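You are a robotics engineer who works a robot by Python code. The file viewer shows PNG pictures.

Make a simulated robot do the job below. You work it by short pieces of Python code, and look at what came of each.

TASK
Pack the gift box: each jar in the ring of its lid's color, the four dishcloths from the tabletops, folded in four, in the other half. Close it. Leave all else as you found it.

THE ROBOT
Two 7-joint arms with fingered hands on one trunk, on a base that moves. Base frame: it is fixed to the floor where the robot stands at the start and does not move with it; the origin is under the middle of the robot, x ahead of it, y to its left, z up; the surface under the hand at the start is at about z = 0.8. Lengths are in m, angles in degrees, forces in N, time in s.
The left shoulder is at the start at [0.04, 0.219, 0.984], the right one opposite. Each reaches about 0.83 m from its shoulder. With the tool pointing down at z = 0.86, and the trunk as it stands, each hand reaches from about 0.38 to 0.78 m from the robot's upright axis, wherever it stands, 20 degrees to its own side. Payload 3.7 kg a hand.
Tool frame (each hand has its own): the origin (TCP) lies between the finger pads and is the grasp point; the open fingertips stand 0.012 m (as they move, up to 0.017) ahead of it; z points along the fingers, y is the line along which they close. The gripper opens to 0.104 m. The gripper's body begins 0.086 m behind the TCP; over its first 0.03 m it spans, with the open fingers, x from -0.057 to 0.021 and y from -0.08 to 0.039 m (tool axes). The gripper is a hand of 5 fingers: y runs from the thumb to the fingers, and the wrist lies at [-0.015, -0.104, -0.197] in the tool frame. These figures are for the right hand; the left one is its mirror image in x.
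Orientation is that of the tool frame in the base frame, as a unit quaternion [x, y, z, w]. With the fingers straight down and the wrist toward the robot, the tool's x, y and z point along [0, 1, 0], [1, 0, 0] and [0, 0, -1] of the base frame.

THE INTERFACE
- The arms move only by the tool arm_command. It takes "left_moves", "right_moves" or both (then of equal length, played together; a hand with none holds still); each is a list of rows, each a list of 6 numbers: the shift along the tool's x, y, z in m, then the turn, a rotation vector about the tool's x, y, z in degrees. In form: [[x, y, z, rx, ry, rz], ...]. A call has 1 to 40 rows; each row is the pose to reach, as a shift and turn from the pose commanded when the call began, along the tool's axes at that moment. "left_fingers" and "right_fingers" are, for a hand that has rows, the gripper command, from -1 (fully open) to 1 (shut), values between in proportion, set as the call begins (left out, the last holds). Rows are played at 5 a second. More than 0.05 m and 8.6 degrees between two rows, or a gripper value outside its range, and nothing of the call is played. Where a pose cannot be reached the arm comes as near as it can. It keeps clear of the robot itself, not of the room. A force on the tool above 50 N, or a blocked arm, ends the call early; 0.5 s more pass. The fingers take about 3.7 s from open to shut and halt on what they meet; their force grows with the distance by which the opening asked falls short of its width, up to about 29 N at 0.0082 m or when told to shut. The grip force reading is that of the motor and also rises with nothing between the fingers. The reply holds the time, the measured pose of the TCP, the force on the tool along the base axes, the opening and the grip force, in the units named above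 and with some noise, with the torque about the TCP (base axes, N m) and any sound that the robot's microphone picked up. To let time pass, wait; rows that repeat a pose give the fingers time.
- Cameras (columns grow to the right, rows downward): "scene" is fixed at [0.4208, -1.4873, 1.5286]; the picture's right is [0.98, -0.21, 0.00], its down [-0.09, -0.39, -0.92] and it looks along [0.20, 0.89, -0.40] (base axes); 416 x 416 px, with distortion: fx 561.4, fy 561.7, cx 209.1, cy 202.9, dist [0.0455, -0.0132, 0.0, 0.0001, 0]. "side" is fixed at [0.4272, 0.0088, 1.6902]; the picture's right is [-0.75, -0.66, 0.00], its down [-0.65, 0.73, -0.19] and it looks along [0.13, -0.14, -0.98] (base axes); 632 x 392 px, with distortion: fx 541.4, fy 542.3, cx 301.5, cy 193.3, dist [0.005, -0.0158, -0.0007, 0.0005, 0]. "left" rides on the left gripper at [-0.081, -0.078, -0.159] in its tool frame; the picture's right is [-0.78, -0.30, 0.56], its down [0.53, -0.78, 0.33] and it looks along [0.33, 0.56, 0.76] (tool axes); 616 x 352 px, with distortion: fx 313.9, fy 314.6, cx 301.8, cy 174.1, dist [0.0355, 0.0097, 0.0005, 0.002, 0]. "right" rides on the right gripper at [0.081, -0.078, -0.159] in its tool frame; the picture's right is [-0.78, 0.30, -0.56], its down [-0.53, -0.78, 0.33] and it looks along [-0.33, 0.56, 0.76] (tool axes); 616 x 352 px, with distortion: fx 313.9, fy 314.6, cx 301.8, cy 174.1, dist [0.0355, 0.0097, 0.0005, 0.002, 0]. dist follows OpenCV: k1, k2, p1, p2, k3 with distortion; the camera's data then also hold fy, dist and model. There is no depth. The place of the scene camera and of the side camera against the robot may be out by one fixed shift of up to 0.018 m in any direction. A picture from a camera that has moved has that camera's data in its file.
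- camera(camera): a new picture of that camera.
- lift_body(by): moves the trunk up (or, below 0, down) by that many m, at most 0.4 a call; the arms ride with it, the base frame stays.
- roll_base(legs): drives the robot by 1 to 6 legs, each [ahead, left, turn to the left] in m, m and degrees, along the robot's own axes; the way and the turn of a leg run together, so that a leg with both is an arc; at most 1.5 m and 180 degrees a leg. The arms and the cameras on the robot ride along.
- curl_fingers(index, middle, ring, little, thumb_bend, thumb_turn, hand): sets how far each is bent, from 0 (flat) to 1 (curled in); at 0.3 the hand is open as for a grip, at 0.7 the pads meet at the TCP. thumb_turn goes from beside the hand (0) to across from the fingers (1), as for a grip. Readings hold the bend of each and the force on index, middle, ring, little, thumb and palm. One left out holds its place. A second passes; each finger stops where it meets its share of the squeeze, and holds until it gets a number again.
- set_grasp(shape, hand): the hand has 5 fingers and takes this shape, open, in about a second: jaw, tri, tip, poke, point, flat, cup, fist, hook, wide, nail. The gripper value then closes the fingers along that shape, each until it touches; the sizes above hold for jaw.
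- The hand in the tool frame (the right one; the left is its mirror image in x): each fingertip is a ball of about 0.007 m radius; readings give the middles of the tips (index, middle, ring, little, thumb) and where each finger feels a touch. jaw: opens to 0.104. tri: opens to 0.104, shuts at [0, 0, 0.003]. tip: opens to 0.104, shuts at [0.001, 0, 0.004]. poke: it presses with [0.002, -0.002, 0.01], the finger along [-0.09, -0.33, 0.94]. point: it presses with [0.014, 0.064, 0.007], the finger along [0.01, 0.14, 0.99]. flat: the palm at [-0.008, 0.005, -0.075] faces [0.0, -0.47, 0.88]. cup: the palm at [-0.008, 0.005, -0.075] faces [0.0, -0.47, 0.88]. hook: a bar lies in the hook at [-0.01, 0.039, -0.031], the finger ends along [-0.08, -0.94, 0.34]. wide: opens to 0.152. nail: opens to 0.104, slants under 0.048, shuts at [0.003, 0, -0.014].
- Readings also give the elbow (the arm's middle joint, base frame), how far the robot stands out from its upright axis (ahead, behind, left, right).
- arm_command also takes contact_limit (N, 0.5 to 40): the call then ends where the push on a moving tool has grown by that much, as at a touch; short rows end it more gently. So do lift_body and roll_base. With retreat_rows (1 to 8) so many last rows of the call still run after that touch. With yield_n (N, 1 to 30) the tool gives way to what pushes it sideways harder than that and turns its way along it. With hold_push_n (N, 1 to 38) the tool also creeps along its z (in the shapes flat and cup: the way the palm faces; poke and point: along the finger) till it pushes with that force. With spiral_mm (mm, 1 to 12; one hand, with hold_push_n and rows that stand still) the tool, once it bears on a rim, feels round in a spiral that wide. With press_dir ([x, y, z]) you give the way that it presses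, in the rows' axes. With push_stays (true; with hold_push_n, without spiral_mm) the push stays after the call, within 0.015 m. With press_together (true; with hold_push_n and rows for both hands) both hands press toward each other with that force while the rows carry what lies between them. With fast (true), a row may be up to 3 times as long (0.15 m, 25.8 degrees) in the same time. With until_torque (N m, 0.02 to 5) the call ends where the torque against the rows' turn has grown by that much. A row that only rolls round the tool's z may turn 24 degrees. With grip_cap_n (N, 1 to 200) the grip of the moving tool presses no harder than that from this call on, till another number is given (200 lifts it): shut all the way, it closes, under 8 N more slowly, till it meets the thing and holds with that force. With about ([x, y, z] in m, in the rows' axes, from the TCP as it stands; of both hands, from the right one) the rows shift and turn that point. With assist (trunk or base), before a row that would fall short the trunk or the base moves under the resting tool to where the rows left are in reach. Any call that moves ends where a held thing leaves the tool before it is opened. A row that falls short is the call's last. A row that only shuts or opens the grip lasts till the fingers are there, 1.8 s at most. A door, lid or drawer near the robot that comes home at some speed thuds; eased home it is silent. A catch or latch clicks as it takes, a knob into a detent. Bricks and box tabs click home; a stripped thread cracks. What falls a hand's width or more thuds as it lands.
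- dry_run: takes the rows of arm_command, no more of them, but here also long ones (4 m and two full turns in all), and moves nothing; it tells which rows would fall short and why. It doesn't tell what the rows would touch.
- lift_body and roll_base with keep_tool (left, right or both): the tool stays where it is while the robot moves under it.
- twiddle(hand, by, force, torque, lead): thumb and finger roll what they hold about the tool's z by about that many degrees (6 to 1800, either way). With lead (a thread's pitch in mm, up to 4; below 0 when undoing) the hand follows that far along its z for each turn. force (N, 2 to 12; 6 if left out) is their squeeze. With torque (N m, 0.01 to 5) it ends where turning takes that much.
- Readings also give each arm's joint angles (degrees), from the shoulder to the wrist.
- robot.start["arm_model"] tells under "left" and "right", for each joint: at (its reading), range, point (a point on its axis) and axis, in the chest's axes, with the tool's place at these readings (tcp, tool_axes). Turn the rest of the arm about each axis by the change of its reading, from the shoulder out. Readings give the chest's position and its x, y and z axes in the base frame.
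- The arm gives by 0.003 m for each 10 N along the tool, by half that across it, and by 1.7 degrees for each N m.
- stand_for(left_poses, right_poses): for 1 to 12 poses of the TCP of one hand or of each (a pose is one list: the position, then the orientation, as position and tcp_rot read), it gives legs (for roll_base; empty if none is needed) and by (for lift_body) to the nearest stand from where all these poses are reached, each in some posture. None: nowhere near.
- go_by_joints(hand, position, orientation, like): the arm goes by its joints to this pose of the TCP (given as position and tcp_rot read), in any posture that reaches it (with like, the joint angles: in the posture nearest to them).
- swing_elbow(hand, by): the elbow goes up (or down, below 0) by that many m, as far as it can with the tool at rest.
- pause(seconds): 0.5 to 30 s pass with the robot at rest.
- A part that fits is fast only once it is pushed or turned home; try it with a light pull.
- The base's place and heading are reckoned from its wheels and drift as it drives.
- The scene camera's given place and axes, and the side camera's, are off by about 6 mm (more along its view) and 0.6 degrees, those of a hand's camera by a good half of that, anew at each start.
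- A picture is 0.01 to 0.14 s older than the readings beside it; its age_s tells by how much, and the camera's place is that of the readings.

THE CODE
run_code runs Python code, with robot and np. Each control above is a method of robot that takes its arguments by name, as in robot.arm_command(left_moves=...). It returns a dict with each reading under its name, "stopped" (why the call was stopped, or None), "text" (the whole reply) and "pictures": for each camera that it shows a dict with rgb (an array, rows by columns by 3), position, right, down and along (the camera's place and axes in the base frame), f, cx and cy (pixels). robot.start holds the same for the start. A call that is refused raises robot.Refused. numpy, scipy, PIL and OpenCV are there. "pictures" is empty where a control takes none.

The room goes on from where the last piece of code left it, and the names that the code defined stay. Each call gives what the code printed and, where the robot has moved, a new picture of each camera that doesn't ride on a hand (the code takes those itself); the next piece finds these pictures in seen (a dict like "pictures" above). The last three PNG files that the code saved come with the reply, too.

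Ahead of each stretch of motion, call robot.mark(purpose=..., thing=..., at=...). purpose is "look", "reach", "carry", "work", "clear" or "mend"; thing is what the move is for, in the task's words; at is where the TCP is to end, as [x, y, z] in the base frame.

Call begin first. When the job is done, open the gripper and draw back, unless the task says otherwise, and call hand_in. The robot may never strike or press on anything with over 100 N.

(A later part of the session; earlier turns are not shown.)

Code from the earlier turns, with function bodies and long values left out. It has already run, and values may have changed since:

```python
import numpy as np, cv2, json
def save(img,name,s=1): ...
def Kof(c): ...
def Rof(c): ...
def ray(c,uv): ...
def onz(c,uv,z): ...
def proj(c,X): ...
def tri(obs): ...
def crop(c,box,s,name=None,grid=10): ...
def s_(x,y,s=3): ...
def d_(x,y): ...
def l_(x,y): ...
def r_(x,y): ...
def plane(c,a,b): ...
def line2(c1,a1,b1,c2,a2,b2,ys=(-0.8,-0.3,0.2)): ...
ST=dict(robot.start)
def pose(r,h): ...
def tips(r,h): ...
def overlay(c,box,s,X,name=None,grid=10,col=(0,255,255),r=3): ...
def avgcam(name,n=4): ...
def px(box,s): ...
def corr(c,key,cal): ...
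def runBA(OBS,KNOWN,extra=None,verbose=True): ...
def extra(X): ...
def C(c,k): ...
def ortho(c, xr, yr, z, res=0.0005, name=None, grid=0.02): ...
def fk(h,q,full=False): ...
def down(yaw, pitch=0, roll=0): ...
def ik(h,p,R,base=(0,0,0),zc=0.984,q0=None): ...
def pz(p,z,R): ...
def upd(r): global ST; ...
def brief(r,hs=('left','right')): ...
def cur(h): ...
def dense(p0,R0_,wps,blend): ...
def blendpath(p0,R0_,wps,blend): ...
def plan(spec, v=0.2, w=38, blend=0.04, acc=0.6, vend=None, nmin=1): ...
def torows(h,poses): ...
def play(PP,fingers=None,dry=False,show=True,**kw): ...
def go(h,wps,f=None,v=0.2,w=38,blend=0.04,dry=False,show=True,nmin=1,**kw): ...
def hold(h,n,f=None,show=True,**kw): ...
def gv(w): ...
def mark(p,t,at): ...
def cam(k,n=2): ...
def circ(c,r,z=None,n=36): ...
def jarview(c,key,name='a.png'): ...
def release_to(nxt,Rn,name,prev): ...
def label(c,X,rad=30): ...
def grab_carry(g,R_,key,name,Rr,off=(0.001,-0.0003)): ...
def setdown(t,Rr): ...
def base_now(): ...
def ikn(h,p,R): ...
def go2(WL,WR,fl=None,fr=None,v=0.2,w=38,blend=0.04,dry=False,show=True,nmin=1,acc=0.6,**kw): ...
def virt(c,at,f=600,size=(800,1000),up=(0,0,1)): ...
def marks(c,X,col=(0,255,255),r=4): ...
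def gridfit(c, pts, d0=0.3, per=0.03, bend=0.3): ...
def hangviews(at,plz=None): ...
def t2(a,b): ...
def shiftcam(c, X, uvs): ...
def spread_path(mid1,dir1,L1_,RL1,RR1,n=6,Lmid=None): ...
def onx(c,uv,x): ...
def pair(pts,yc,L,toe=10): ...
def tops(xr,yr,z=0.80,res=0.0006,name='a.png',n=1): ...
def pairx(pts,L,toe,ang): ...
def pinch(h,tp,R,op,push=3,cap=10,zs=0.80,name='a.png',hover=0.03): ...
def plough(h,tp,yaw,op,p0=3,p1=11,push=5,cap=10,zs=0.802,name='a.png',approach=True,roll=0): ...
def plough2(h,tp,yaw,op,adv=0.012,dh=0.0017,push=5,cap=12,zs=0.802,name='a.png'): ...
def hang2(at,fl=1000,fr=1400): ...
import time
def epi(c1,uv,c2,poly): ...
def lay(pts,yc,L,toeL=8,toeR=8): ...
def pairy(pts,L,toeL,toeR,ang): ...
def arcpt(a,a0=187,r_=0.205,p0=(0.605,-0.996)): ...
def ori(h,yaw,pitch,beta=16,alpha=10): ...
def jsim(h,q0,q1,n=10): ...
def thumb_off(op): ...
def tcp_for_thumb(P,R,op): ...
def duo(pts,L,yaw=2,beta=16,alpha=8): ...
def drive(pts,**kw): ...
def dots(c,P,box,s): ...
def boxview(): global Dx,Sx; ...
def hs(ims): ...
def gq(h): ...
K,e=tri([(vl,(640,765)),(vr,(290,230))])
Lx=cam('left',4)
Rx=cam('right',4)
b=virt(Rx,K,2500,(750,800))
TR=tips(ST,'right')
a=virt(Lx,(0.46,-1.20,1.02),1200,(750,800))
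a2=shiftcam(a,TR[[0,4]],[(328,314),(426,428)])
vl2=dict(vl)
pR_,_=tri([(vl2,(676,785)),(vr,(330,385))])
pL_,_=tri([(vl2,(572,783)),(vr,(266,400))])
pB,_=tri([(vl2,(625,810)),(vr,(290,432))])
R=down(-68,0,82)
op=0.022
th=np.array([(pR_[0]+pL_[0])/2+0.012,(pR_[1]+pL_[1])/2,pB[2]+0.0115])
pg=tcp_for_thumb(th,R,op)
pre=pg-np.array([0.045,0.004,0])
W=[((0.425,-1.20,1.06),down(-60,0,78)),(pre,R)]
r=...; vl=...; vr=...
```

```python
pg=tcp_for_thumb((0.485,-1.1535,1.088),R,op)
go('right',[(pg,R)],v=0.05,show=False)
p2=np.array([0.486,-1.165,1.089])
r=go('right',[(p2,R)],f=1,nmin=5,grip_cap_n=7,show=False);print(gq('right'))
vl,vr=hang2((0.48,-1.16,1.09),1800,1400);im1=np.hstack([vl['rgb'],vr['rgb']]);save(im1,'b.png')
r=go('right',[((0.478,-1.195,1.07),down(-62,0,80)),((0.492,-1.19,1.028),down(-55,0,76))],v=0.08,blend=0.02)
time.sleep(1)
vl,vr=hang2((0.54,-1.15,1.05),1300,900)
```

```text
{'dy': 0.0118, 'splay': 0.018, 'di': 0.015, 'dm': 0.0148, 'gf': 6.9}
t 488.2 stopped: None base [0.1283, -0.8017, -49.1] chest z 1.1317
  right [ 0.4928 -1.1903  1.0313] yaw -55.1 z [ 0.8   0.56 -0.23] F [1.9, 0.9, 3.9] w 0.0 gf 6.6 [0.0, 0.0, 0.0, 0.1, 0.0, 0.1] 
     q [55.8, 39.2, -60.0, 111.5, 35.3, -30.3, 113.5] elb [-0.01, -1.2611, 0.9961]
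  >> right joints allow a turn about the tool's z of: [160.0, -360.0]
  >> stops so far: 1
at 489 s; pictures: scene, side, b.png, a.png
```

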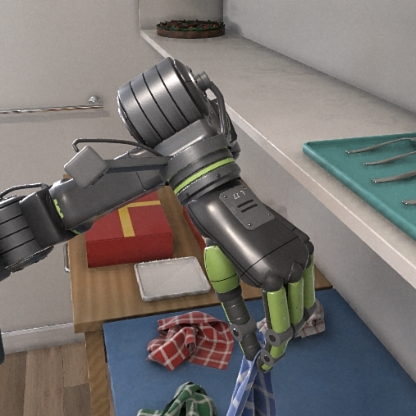

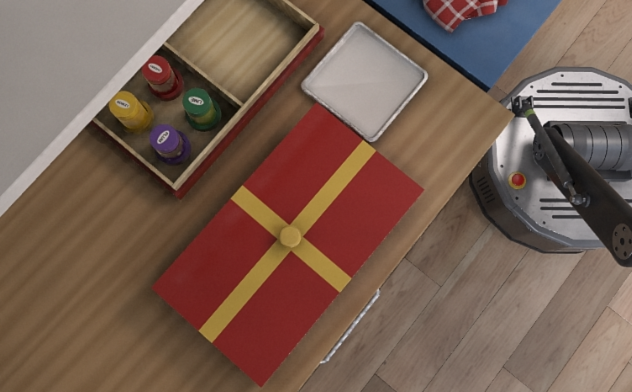

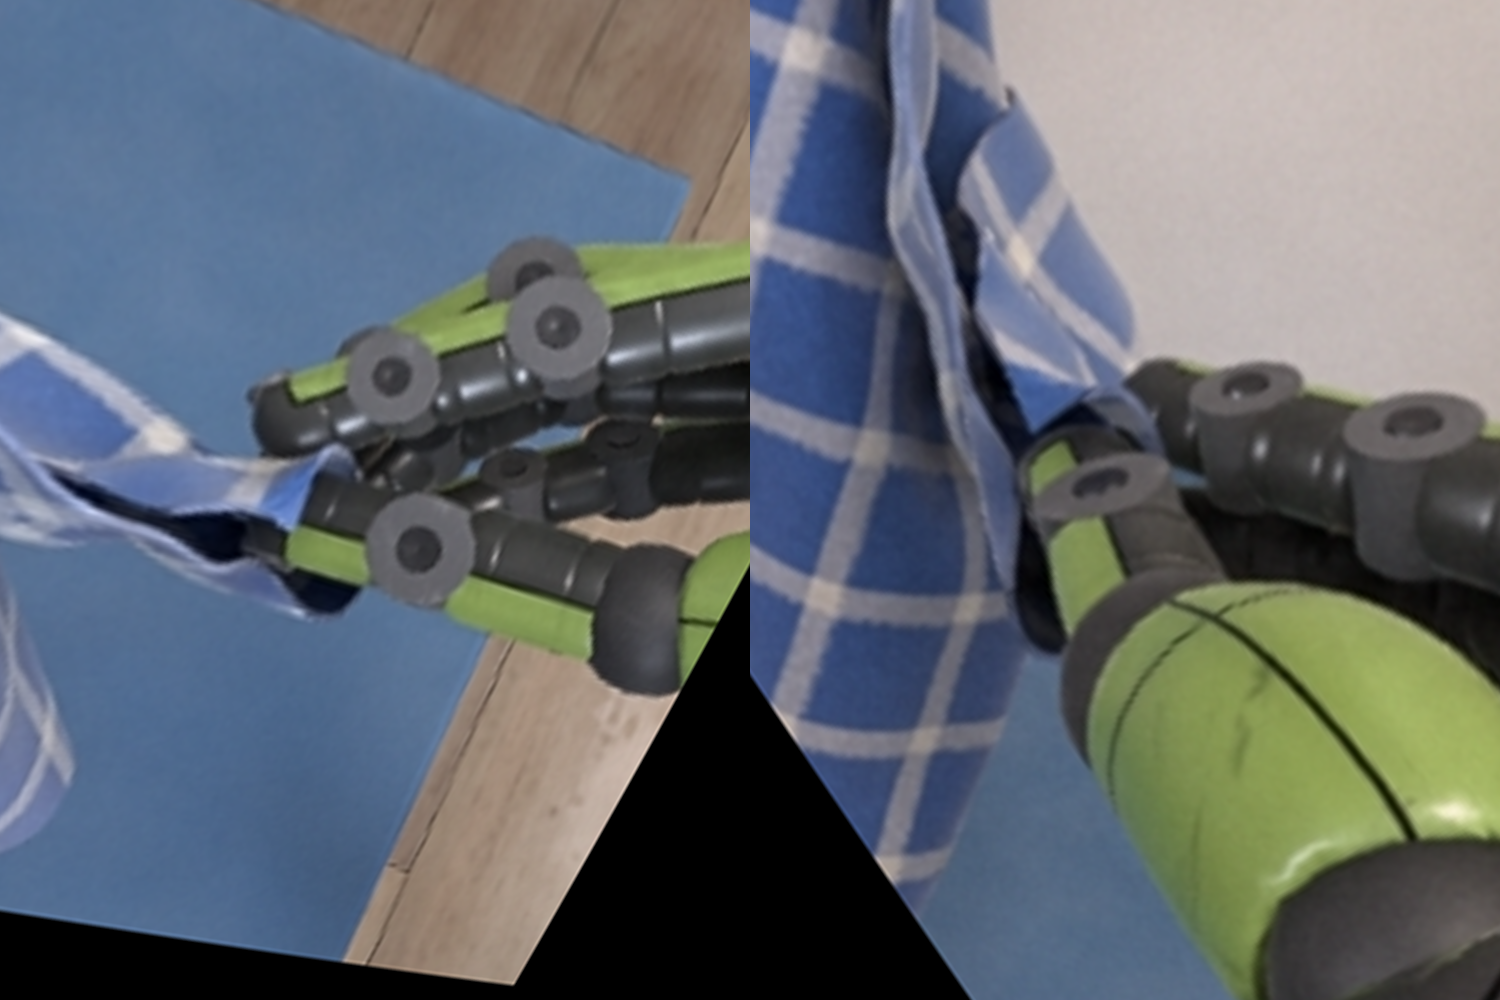

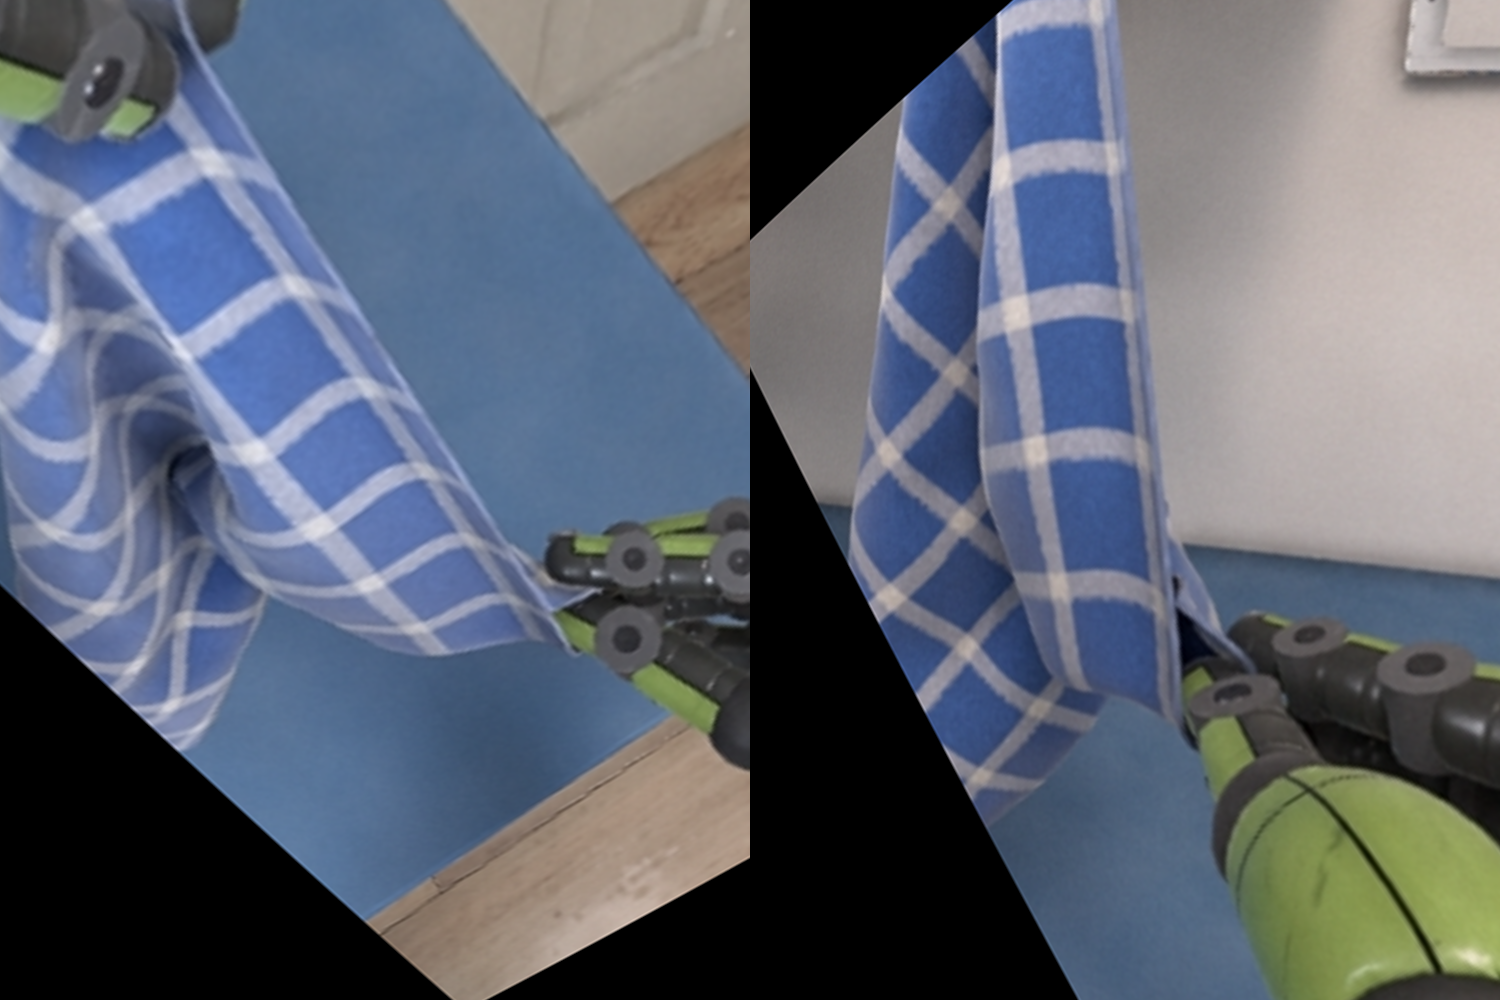

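```python
p,R=cur('right')
r=go('right',[(p+[0.002,0,0.006],R)],f=gv(0.03),nmin=4,show=False)
r=go('right',[(p+[-0.025,-0.022,0.008],R),((0.455,-1.22,0.995),down(-50,0,76))],v=0.1,blend=0.02)
if r['stopped']: r=go('right',[((0.455,-1.22,0.995),down(-50,0,76))],v=0.1)
time.sleep(3);print(gq('left'))
vl,vr=hang2((0.555,-1.13,1.02),1400,1000)
```

```text
t 493.8 stopped: None base [0.1283, -0.8017, -49.1] chest z 1.132
  right [ 0.4554 -1.2193  0.9955] yaw -49.7 z [ 0.74  0.63 -0.24] F [-0.3, -0.2, -0.6] w 0.0307 gf 0.0 [0.1, 0.0, 0.0, 0.0, 0.0, 0.0] 
     q [63.7, 49.8, -75.4, 106.9, 54.2, -10.5, 99.6] elb [-0.0552, -1.2741, 1.0401]
  >> right joints allow a turn about the tool's z of: [170.0, -360.0]
  >> stops so far: 1
{'dy': 0.0069, 'splay': 0.017, 'di': 0.0154, 'dm': 0.0138, 'gf': 8.3}
at 497 s; pictures: scene, side, a.png
```

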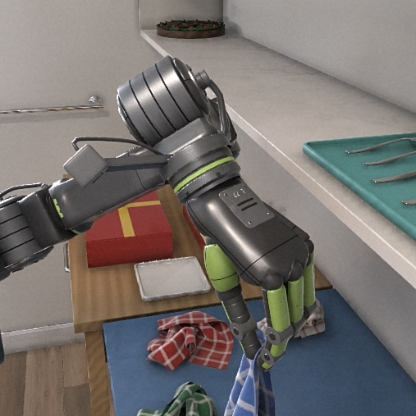

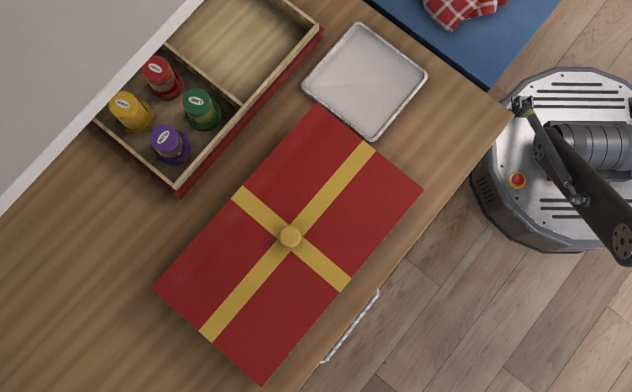

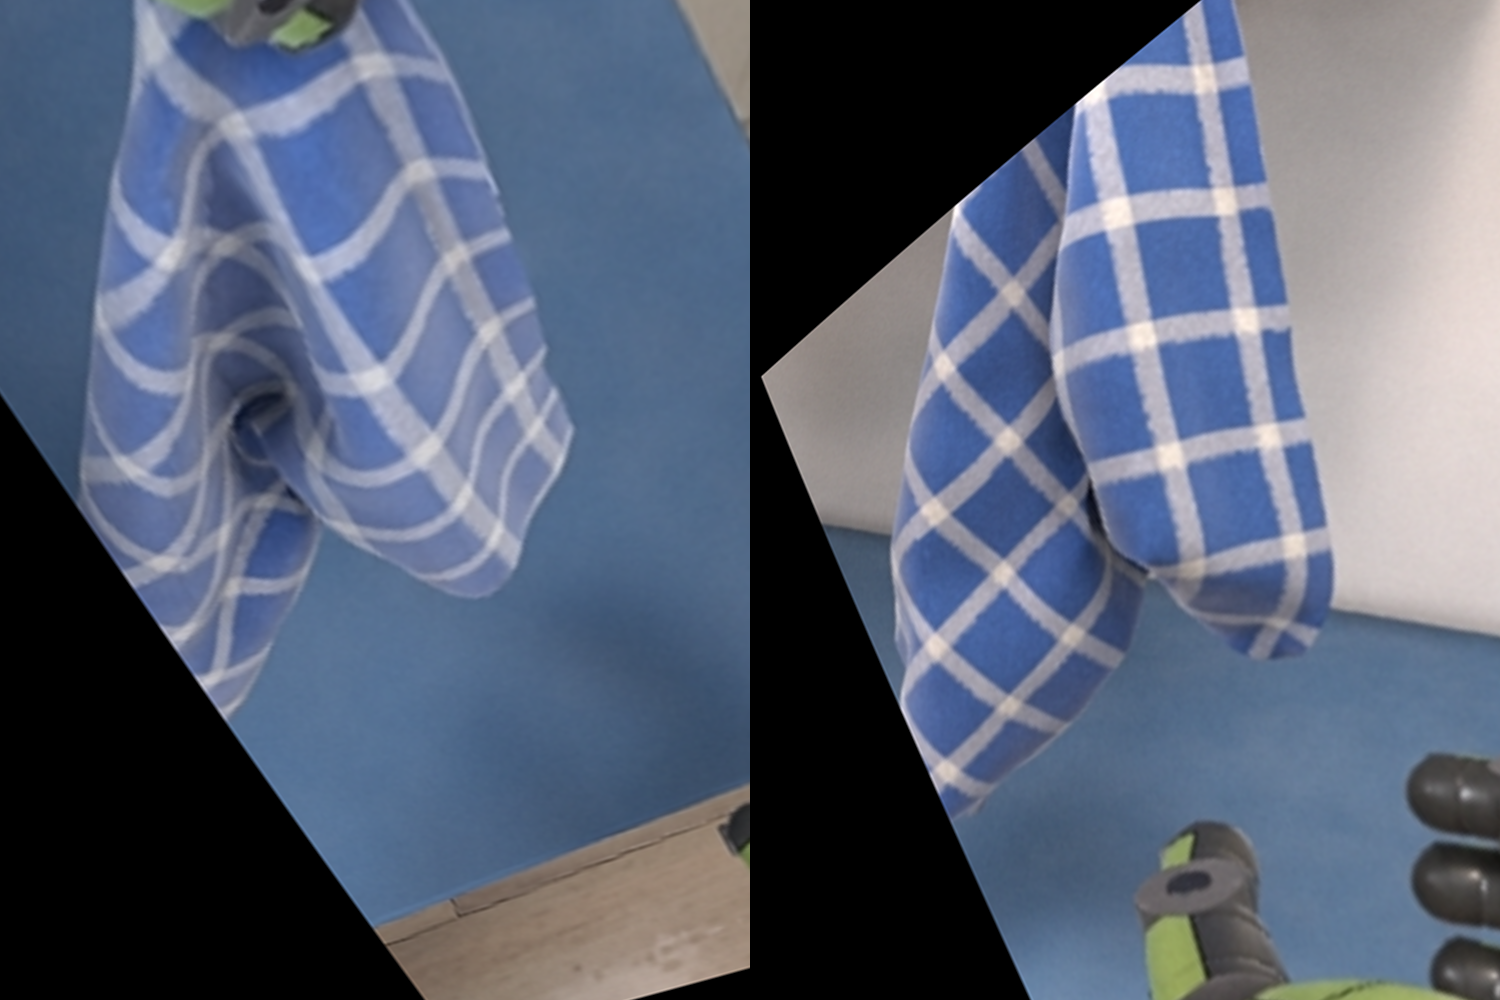

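```python
W=[((0.535,-1.115,1.215),down(-135,3))]
print(ikn('left',np.array(W[0][0]),W[0][1]))
r=go('left',W,dry=True)
if 'fall short' not in r['text']:
    r=go('left',W)
    time.sleep(3)
    vl,vr=hang2((0.515,-1.14,1.0),1400,1000)
```

```text
(array([106.,  26., -59.,  63., 114., -99., -35.]), 0.0, array([ 0.6 , -0.82,  1.22]))
13 every row is in reach
left fingertips at the last pose, as now bent (base frame): [[0.52, -1.122, 1.213], [0.544, -1.122, 1.212], [0.552, -1.137, 1.215], [0.562, -1.149, 1.227], [0.533, -1.113, 1.214]]
t 503.5 stopped: None base [0.1283, -0.8017, -49.1] chest z 1.1327
  left [ 0.5356 -1.1148  1.215 ] yaw -135.0 z [-0.04 -0.04 -1.  ] F [0.3, -0.3, 0.0] w 0.0 gf 7.9 [0.0, 0.0, 0.1, 0.1, 0.1, 0.0] 
     q [108.2, 27.9, -64.7, 63.3, 118.2, -96.1, -35.7] elb [0.599, -0.808, 1.2311]
  >> left joints allow a turn about the tool's z of: [30.0, -180.0]
  >> stops so far: 1
at 507 s; pictures: scene, side, a.png
```

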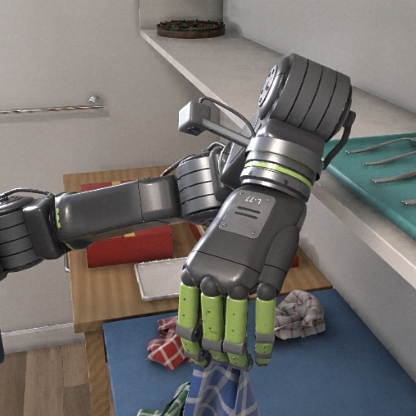

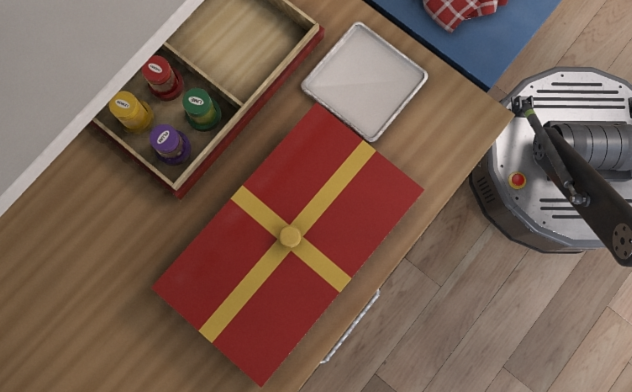

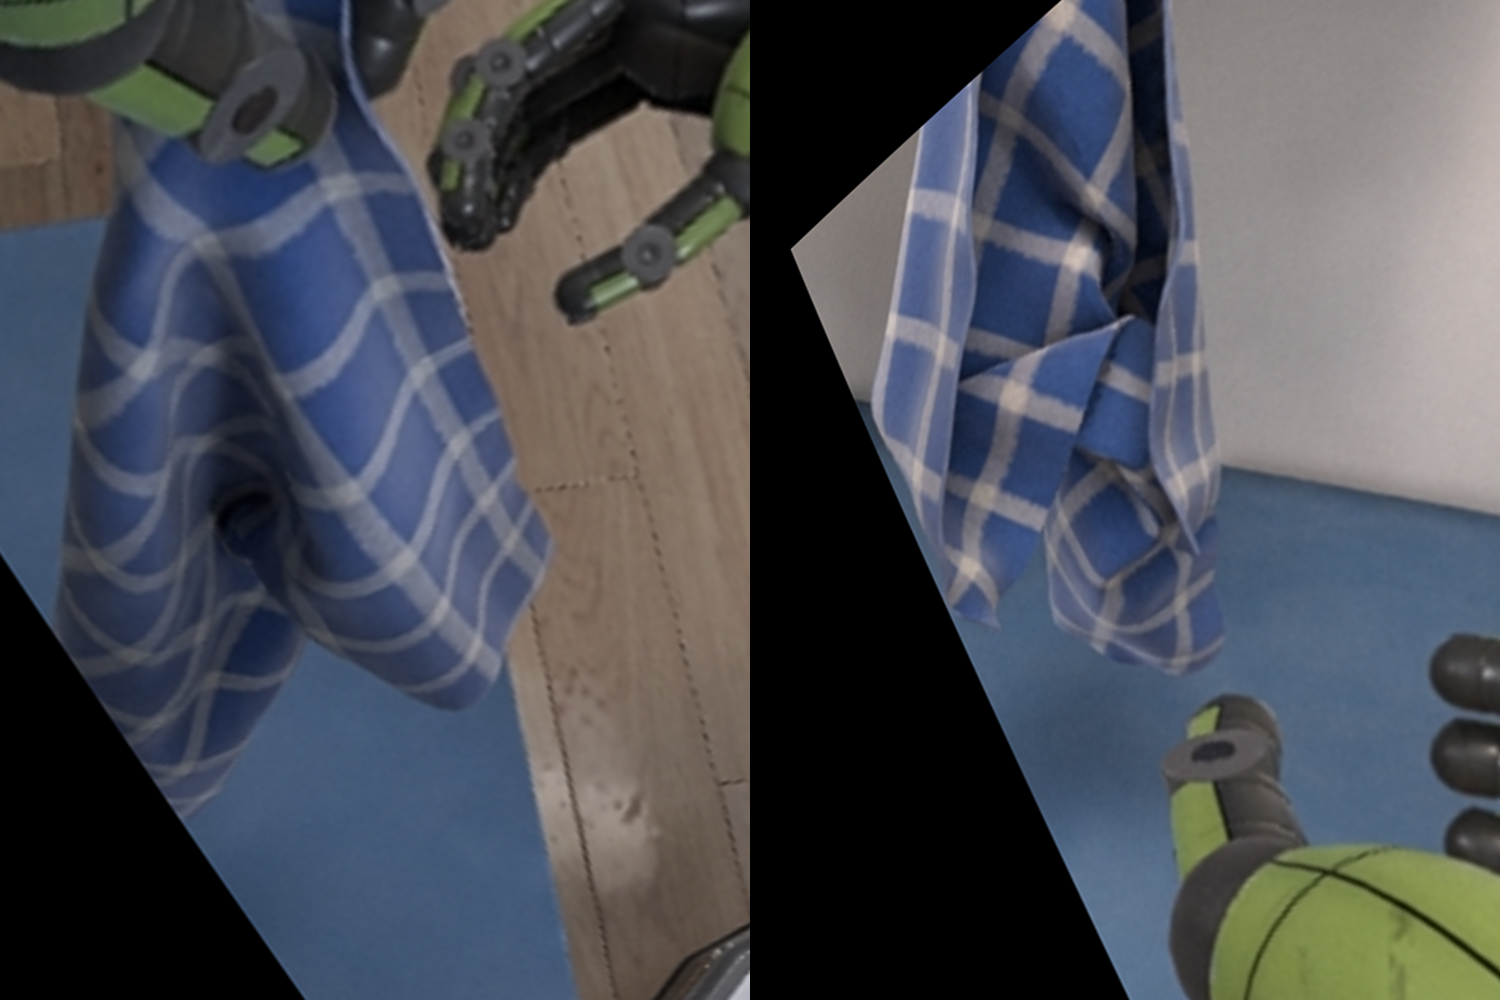

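```python
Lx=cam('left',4);Rx=cam('right',4)
b=virt(Rx,(0.53,-1.115,0.98),1900,(1000,1100))
a=virt(Lx,(0.53,-1.11,0.95),1900,(600,1100))
save(np.hstack([b['rgb'],a['rgb']]),'a.png');print(a['position'],b['position'])
TR=tips(ST,'right');print(proj(vl,TR[[0,4]]))
vl2=shiftcam(vl,TR[[0,4]],[(466,222),(580,292)])
print(tri([(vl2,(255,505)),(vr,(365,305))]))
```

```text
[ 0.5358 -0.9966  1.367 ] [ 0.3035 -1.2478  1.1111]
[[463.6658 205.2824]
 [582.7523 293.8661]]
shift [0.0027 0.0065 0.0154]
(array([ 0.5487, -1.1229,  1.0433]), [0.003, 0.003])
at 511 s; pictures: a.png
```

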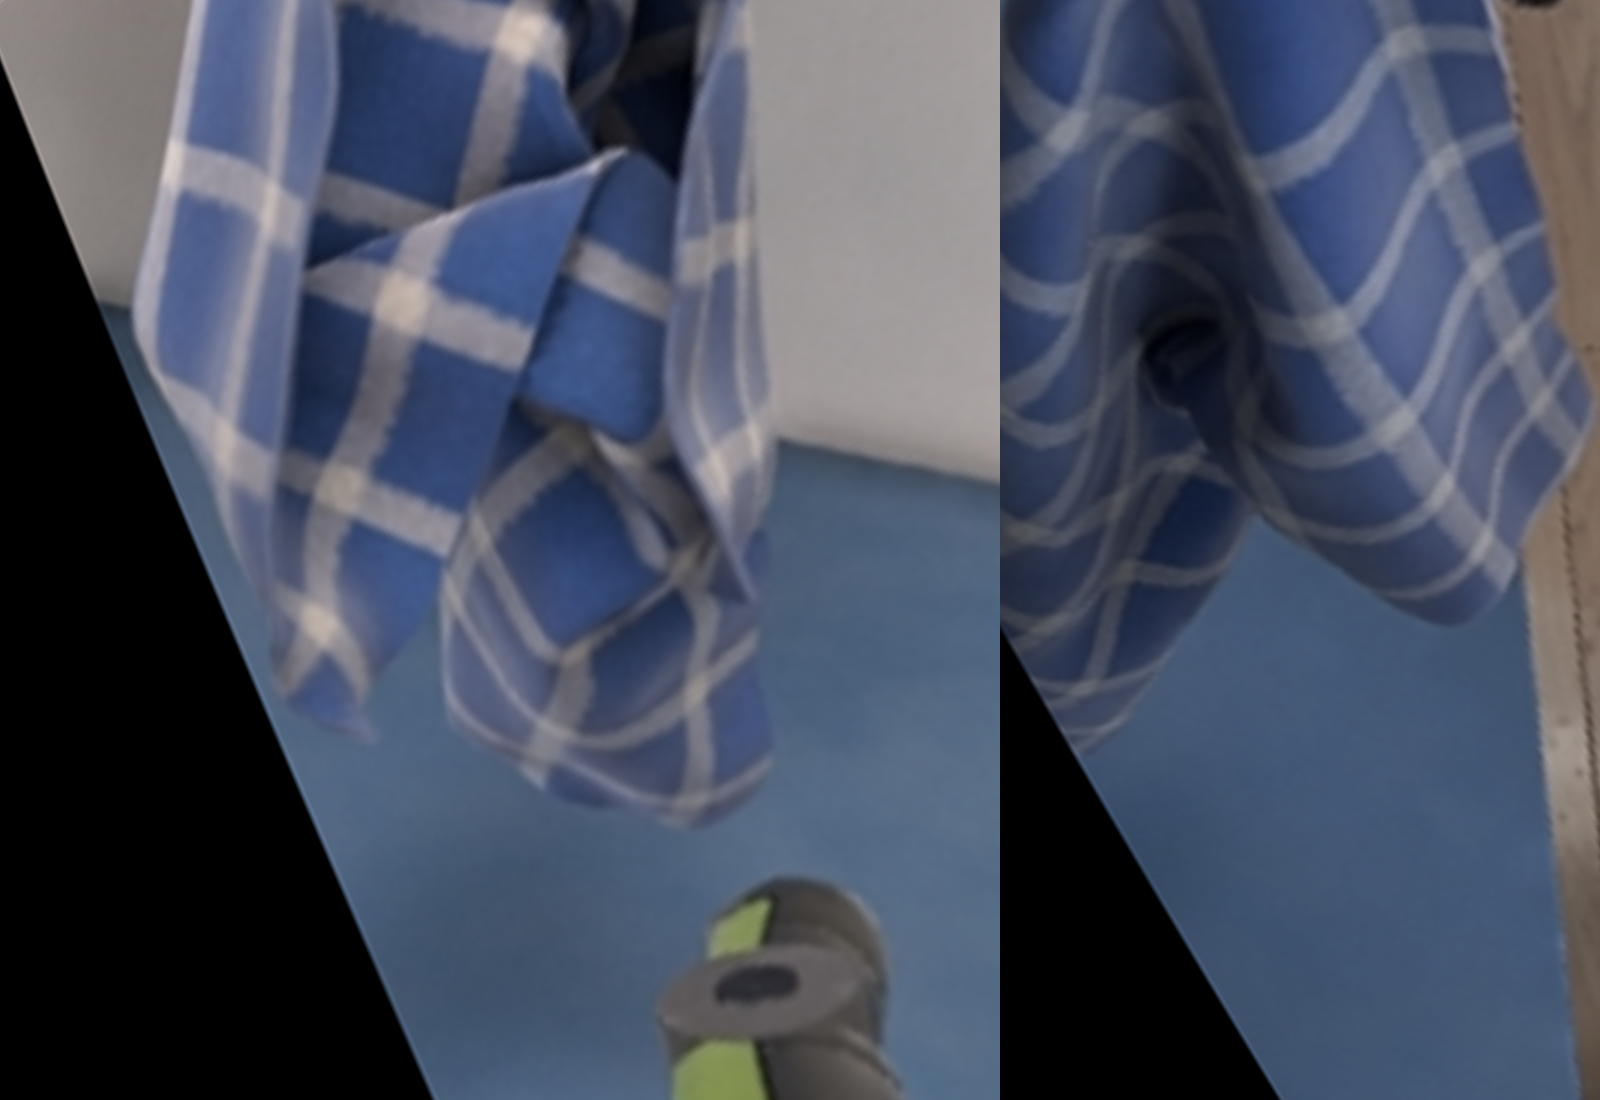

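```python
vl2=shiftcam(vl,TR[[0,4]],[(466,215),(580,293)])
a2=dict(a);a2['position']=vl2['position'];a2['rgb']=a['rgb']
polyL=[(480,-20),(512,80),(522,135),(545,222),(556,295),(575,350),(597,400),(585,450),(535,520),(515,590),(480,620),(450,627)]
for uv in [(333,100),(303,235),(285,400),(275,480),(272,600),(280,695),(372,742),(170,165),(140,330),(215,460)]:
    print(uv,epi(b,uv,a2,polyL))
```

```text
shift [0.0019 0.0047 0.0106]
(333, 100) (array([ 0.4838, -1.1196,  1.0594]), 0.0, array([563., 316.]))
(303, 235) (array([ 0.4793, -1.1177,  1.0441]), 0.0, array([577., 355.]))
(285, 400) (array([ 0.4738, -1.118 ,  1.0251]), 0.0, array([591., 387.]))
(275, 480) (array([ 0.4715, -1.1176,  1.0154]), 0.0, array([596., 405.]))
(272, 600) (array([ 0.4706, -1.1168,  0.999 ]), 0.0, array([589., 435.]))
(280, 695) (array([ 0.4692, -1.1181,  0.9863]), 0.0, array([586., 447.]))
(372, 742) (array([ 0.467 , -1.1336,  0.9854]), 0.0, array([589., 381.]))
(170, 165) (array([ 0.4804, -1.0974,  1.0495]), 0.0, array([585., 449.]))
(140, 330) (array([ 0.4909, -1.0808,  1.0219]), 0.0, array([518., 578.]))
(215, 460) (array([ 0.481 , -1.1005,  1.0106]), 0.0, array([553., 495.]))
at 511 s; pictures: none, as the robot has not moved
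```

```python
R=down(-25,0,80);z=R.apply([0,0,1]);pe=np.array([0.4715,-1.117,1.005])
W=[(pe-z*0.04,R)];print(W[0][0],ikn('right',W[0][0],R))
r=go('right',W,dry=True,v=0.1)
if 'fall short' not in r['text']:
    mark('mend','blue dishcloth',pe)
    r=go('right',W,v=0.1,f=gv(0.022))
    time.sleep(2)
    vl,vr=hang2((0.472,-1.12,1.005),3200,1700)
```

```text
[ 0.4549 -1.1527  1.0119] (array([ 45.,  33., -43.,  97., 110., -44.,  31.]), 0.0, array([-0.  , -1.23,  0.95]))
5 every row is in reach
right fingertips at the last pose, as now bent (base frame): [[0.477, -1.157, 1.017], [0.477, -1.16, 1.001], [0.474, -1.166, 0.986], [0.469, -1.18, 0.972], [0.435, -1.14, 1.011]]
t 515.6 stopped: None base [0.1283, -0.8017, -49.1] chest z 1.1327
  right [ 0.4555 -1.1524  1.0122] yaw -24.8 z [ 0.41  0.89 -0.18] F [-0.5, -0.4, -1.1] w 0.0211 gf 0.1 [0.0, 0.0, 0.1, 0.1, 0.0, 0.0] 
     q [104.3, 36.4, -129.7, 97.0, 51.9, 32.0, 122.7] elb [0.0251, -1.2848, 1.186]
  >> right joints allow a turn about the tool's z of: [30.0, -110.0]
  >> stops so far: 1
at 518 s; pictures: scene, side, a.png
```

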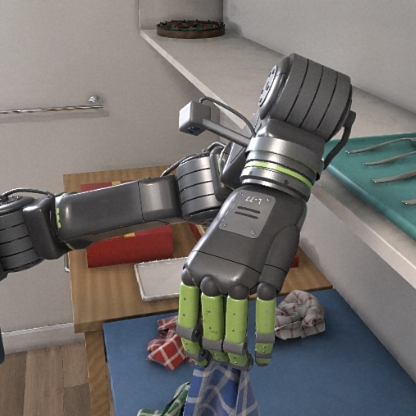

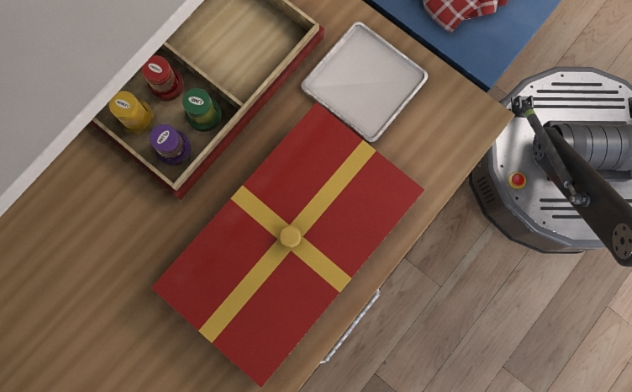

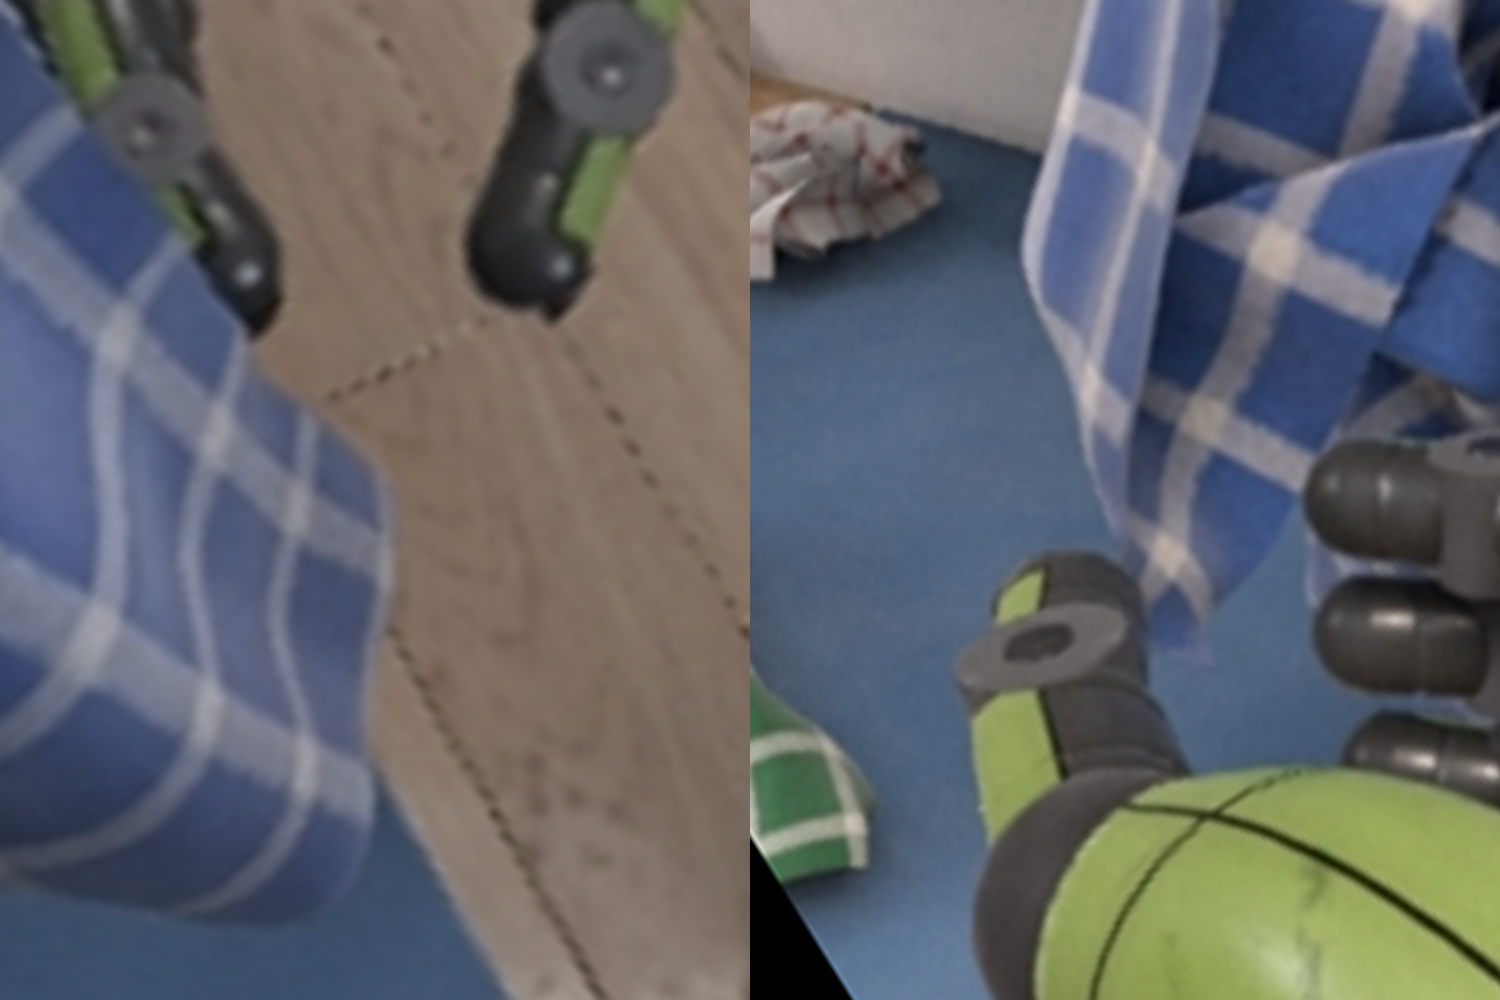

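```python
print(b['position'],vr['position'])
for nm,p,q in [('c9',(320,630),(418,562)),('c8',(340,487),(455,420)),('c7',(403,303),(525,255)),('e8',(272,488),(375,450)),('s8',(232,452),(340,392)),('s7',(268,203),(400,165)),('tip',(372,742),(462,662)),('cd8',(452,538),(552,480)),('cd7',(527,350),(645,305)),('apex',(625,150),(742,120))]:
    print(nm,tri([(b,p),(vr,q)]))
TR=tips(ST,'right');print(proj(vl,TR[[0,4]]))
vl2=shiftcam(vl,TR[[0,4]],[(222,268),(527,255)])
for nm,p,q in [('s8',(298,505),(340,392)),('s7',(215,435),(400,165)),('s8b',(378,555),(340,392)),('s7b',(298,505),(400,165))]: print(nm,tri([(vl2,p),(vr,q)]))
```

```text
[ 0.3035 -1.2478  1.1111] [ 0.3267 -1.2482  1.1194]
c9 (array([ 0.4952, -1.107 ,  0.9795]), [0.0013, 0.0013])
c8 (array([ 0.5257, -1.0895,  0.9858]), [0.0011, 0.0011])
c7 (array([ 0.5328, -1.0973,  1.0155]), [0.001, 0.001])
e8 (array([ 0.4702, -1.1198,  1.0143]), [0.0017, 0.0017])
s8 (array([ 0.4881, -1.0983,  1.0081]), [0.0007, 0.0007])
s7 (array([ 0.5054, -1.0941,  1.0372]), [0.0013, 0.0013])
tip (array([ 0.5056, -1.108 ,  0.9554]), [0.0013, 0.0013])
cd8 (array([ 0.5239, -1.1112,  0.9831]), [0.0011, 0.0011])
cd7 (array([ 0.5508, -1.109 ,  1.0043]), [0.0012, 0.0012])
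apex (array([ 0.5456, -1.1269,  1.0404]), [0.0003, 0.0003])
[[227.7709 226.6873]
 [527.0156 225.0979]]
shift [-0.0033 -0.0056 -0.0036]
s8 (array([ 0.4759, -1.1184,  1.02  ]), [0.006, 0.006])
s7 (array([ 0.4851, -1.1197,  1.0486]), [0.0054, 0.0054])
s8b (array([ 0.4739, -1.1132,  1.0181]), [0.0008, 0.0008])
s7b (array([ 0.4842, -1.1135,  1.0464]), [0.0, 0.0])
at 518 s; pictures: none, as the robot has not moved
```

```python
R=down(-56,0,82);z=R.apply([0,0,1]);pe=np.array([0.484,-1.117,0.999])
W=[(pe-z*0.042+[0,-0.004,0.002],down(-48,0,81)),(pe-z*0.004,R)]
r=go('right',W,dry=True,v=0.06,blend=0.015)
if 'fall short' not in r['text']:
    r=go('right',W,v=0.06,f=gv(0.034),blend=0.015)
    time.sleep(2)
    vr1=vr
    vl,vr=hang2((0.48,-1.115,1.0),3200,1700)
```

```text
7 every row is in reach
right fingertips at the last pose, as now bent (base frame): [[0.495, -1.131, 1.005], [0.493, -1.132, 0.988], [0.489, -1.137, 0.973], [0.478, -1.146, 0.959], [0.473, -1.102, 0.999]]
t 524.3 stopped: None base [0.1283, -0.8017, -49.1] chest z 1.1317
  right [ 0.4814 -1.1185  1.0002] yaw -55.6 z [ 0.82  0.56 -0.14] F [-0.2, -0.4, -0.2] w 0.0323 gf 0.1 [0.0, 0.0, 0.0, 0.0, 0.0, 0.0] 
     q [30.3, 26.6, -44.6, 120.4, 21.8, -36.4, 105.9] elb [-0.006, -1.1791, 0.8891]
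  >> right joints allow a turn about the tool's z of: [120.0, -360.0]
  >> stops so far: 1
at 527 s; pictures: scene, side, a.png
```

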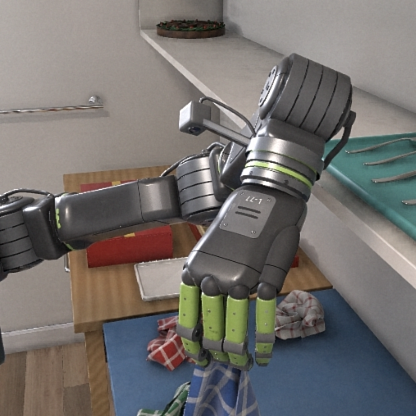

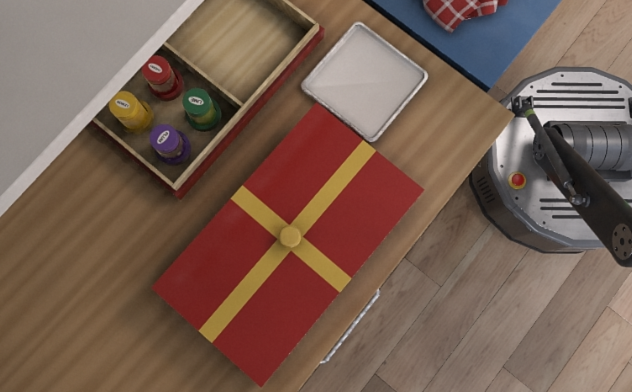

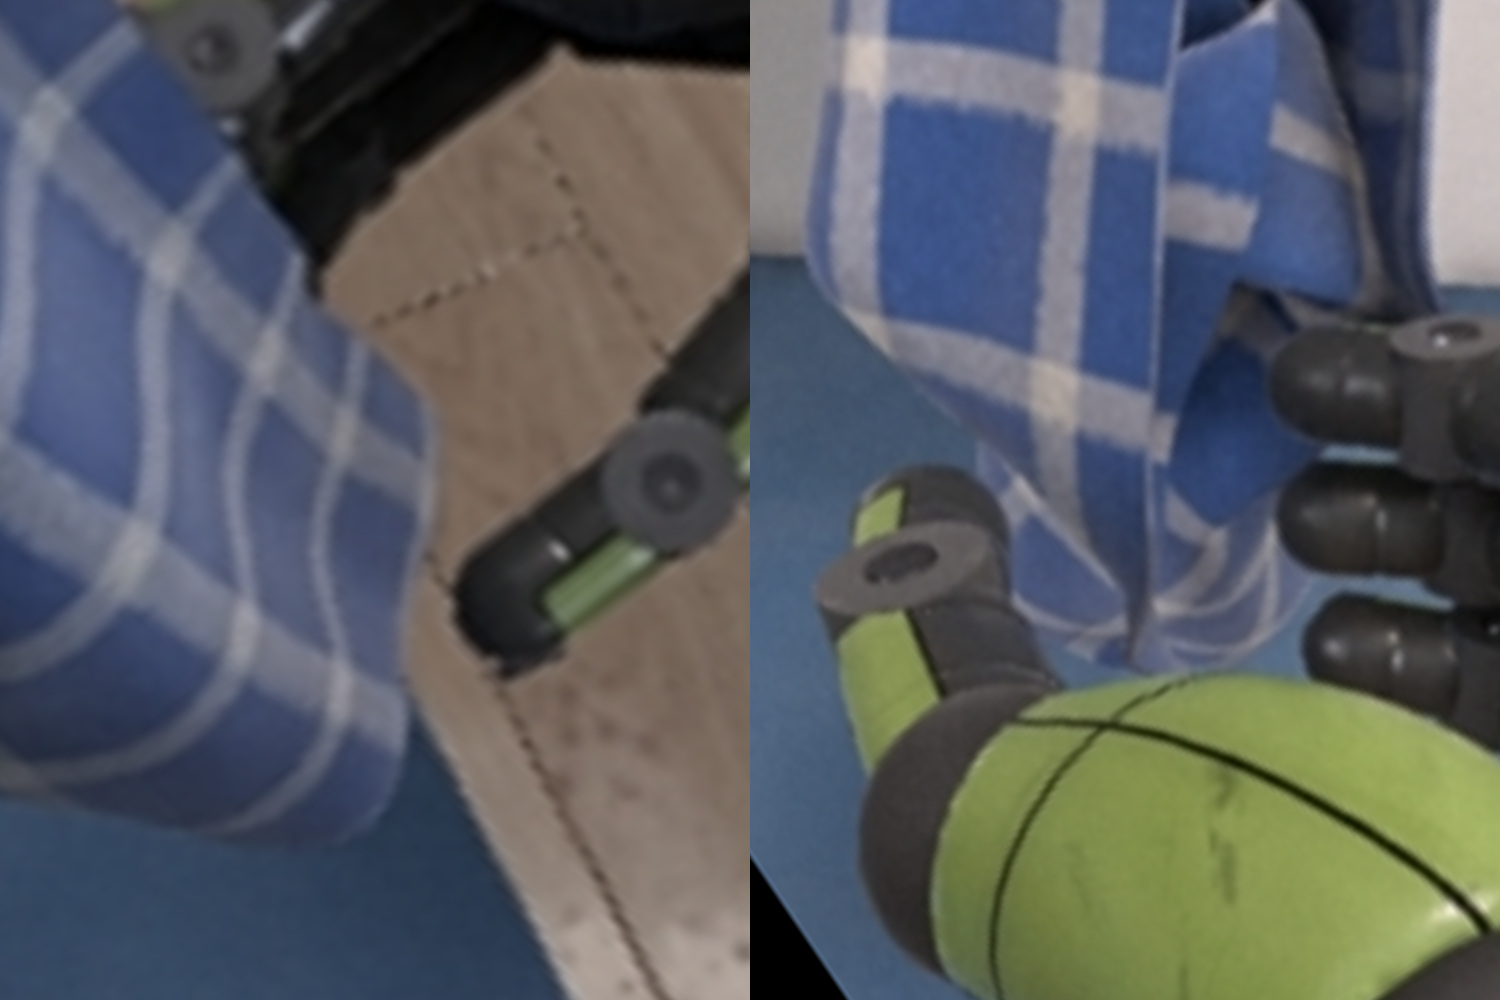

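```python
for nm,p,q in [('s8',(305,392),(340,392)),('s7',(330,105),(400,165)),('e8',(398,425),(375,450)),('cd8',(420,445),(552,480)),('cd7',(500,228),(645,305)),('tip',(390,665),(462,662)),('c9',(350,560),(418,562))]:
    print(nm,tri([(vr,p),(vr1,q)]))
print(tips(ST,'right')[[0,1,4]])
```

```text
s8 (array([ 0.479 , -1.1074,  1.014 ]), [0.0001, 0.0001])
s7 (array([ 0.4896, -1.1088,  1.0432]), [0.0007, 0.0007])
e8 (array([ 0.474 , -1.1184,  1.0122]), [0.001, 0.001])
cd8 (array([ 0.5188, -1.1157,  0.9857]), [0.0005, 0.0005])
cd7 (array([ 0.5269, -1.1249,  1.0151]), [0.0009, 0.0009])
tip (array([ 0.4992, -1.1144,  0.9616]), [0.0004, 0.0004])
c9 (array([ 0.4933, -1.11  ,  0.9817]), [0.0007, 0.0007])
[[ 0.4988 -1.1359  1.0052]
 [ 0.497  -1.1367  0.9887]
 [ 0.4698 -1.0957  0.9999]]
at 527 s; pictures: none, as the robot has not moved
```

```python
R=down(-68,0,88)
r=go('right',[((0.4965,-1.1115,0.991),R)],v=0.05,w=25,show=False)
time.sleep(0.7)
ca=cam('right',1)
r=hold('right',7,f=1,grip_cap_n=8);print(gq('right'),r['right_fingertips'])
cb=cam('right',1)
save(np.hstack([virt(c,(0.495,-1.112,0.995),1700,(750,800))['rgb'] for c in (ca,cb)]),'a.png')
```

```text
t 534.9 stopped: None base [0.1283, -0.8017, -49.1] chest z 1.1313
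  right [ 0.4967 -1.1109  0.9913] yaw -67.6 z [ 0.92  0.38 -0.04] F [-0.5, -0.3, -0.1] w 0.0 gf 7.8 [0.0, 0.0, 0.0, 0.0, 0.0, 0.0] 
     q [16.4, 11.1, -39.3, 120.3, -2.4, -38.5, 109.3] elb [0.0201, -1.0842, 0.835]
  >> right joints allow a turn about the tool's z of: [90.0, -320.0]
  >> stops so far: 1
{'dy': 0.0096, 'splay': 0.0174, 'di': 0.0135, 'dm': 0.0127, 'gf': 7.8} [[0.007, 0.0035, 0.0044], [-0.0104, 0.0007, 0.0036], [-0.028, -0.0003, -0.0002], [-0.0425, 0.0026, -0.0117], [-0.0007, -0.0075, 0.0034]]
at 535 s; pictures: scene, side, a.png
```

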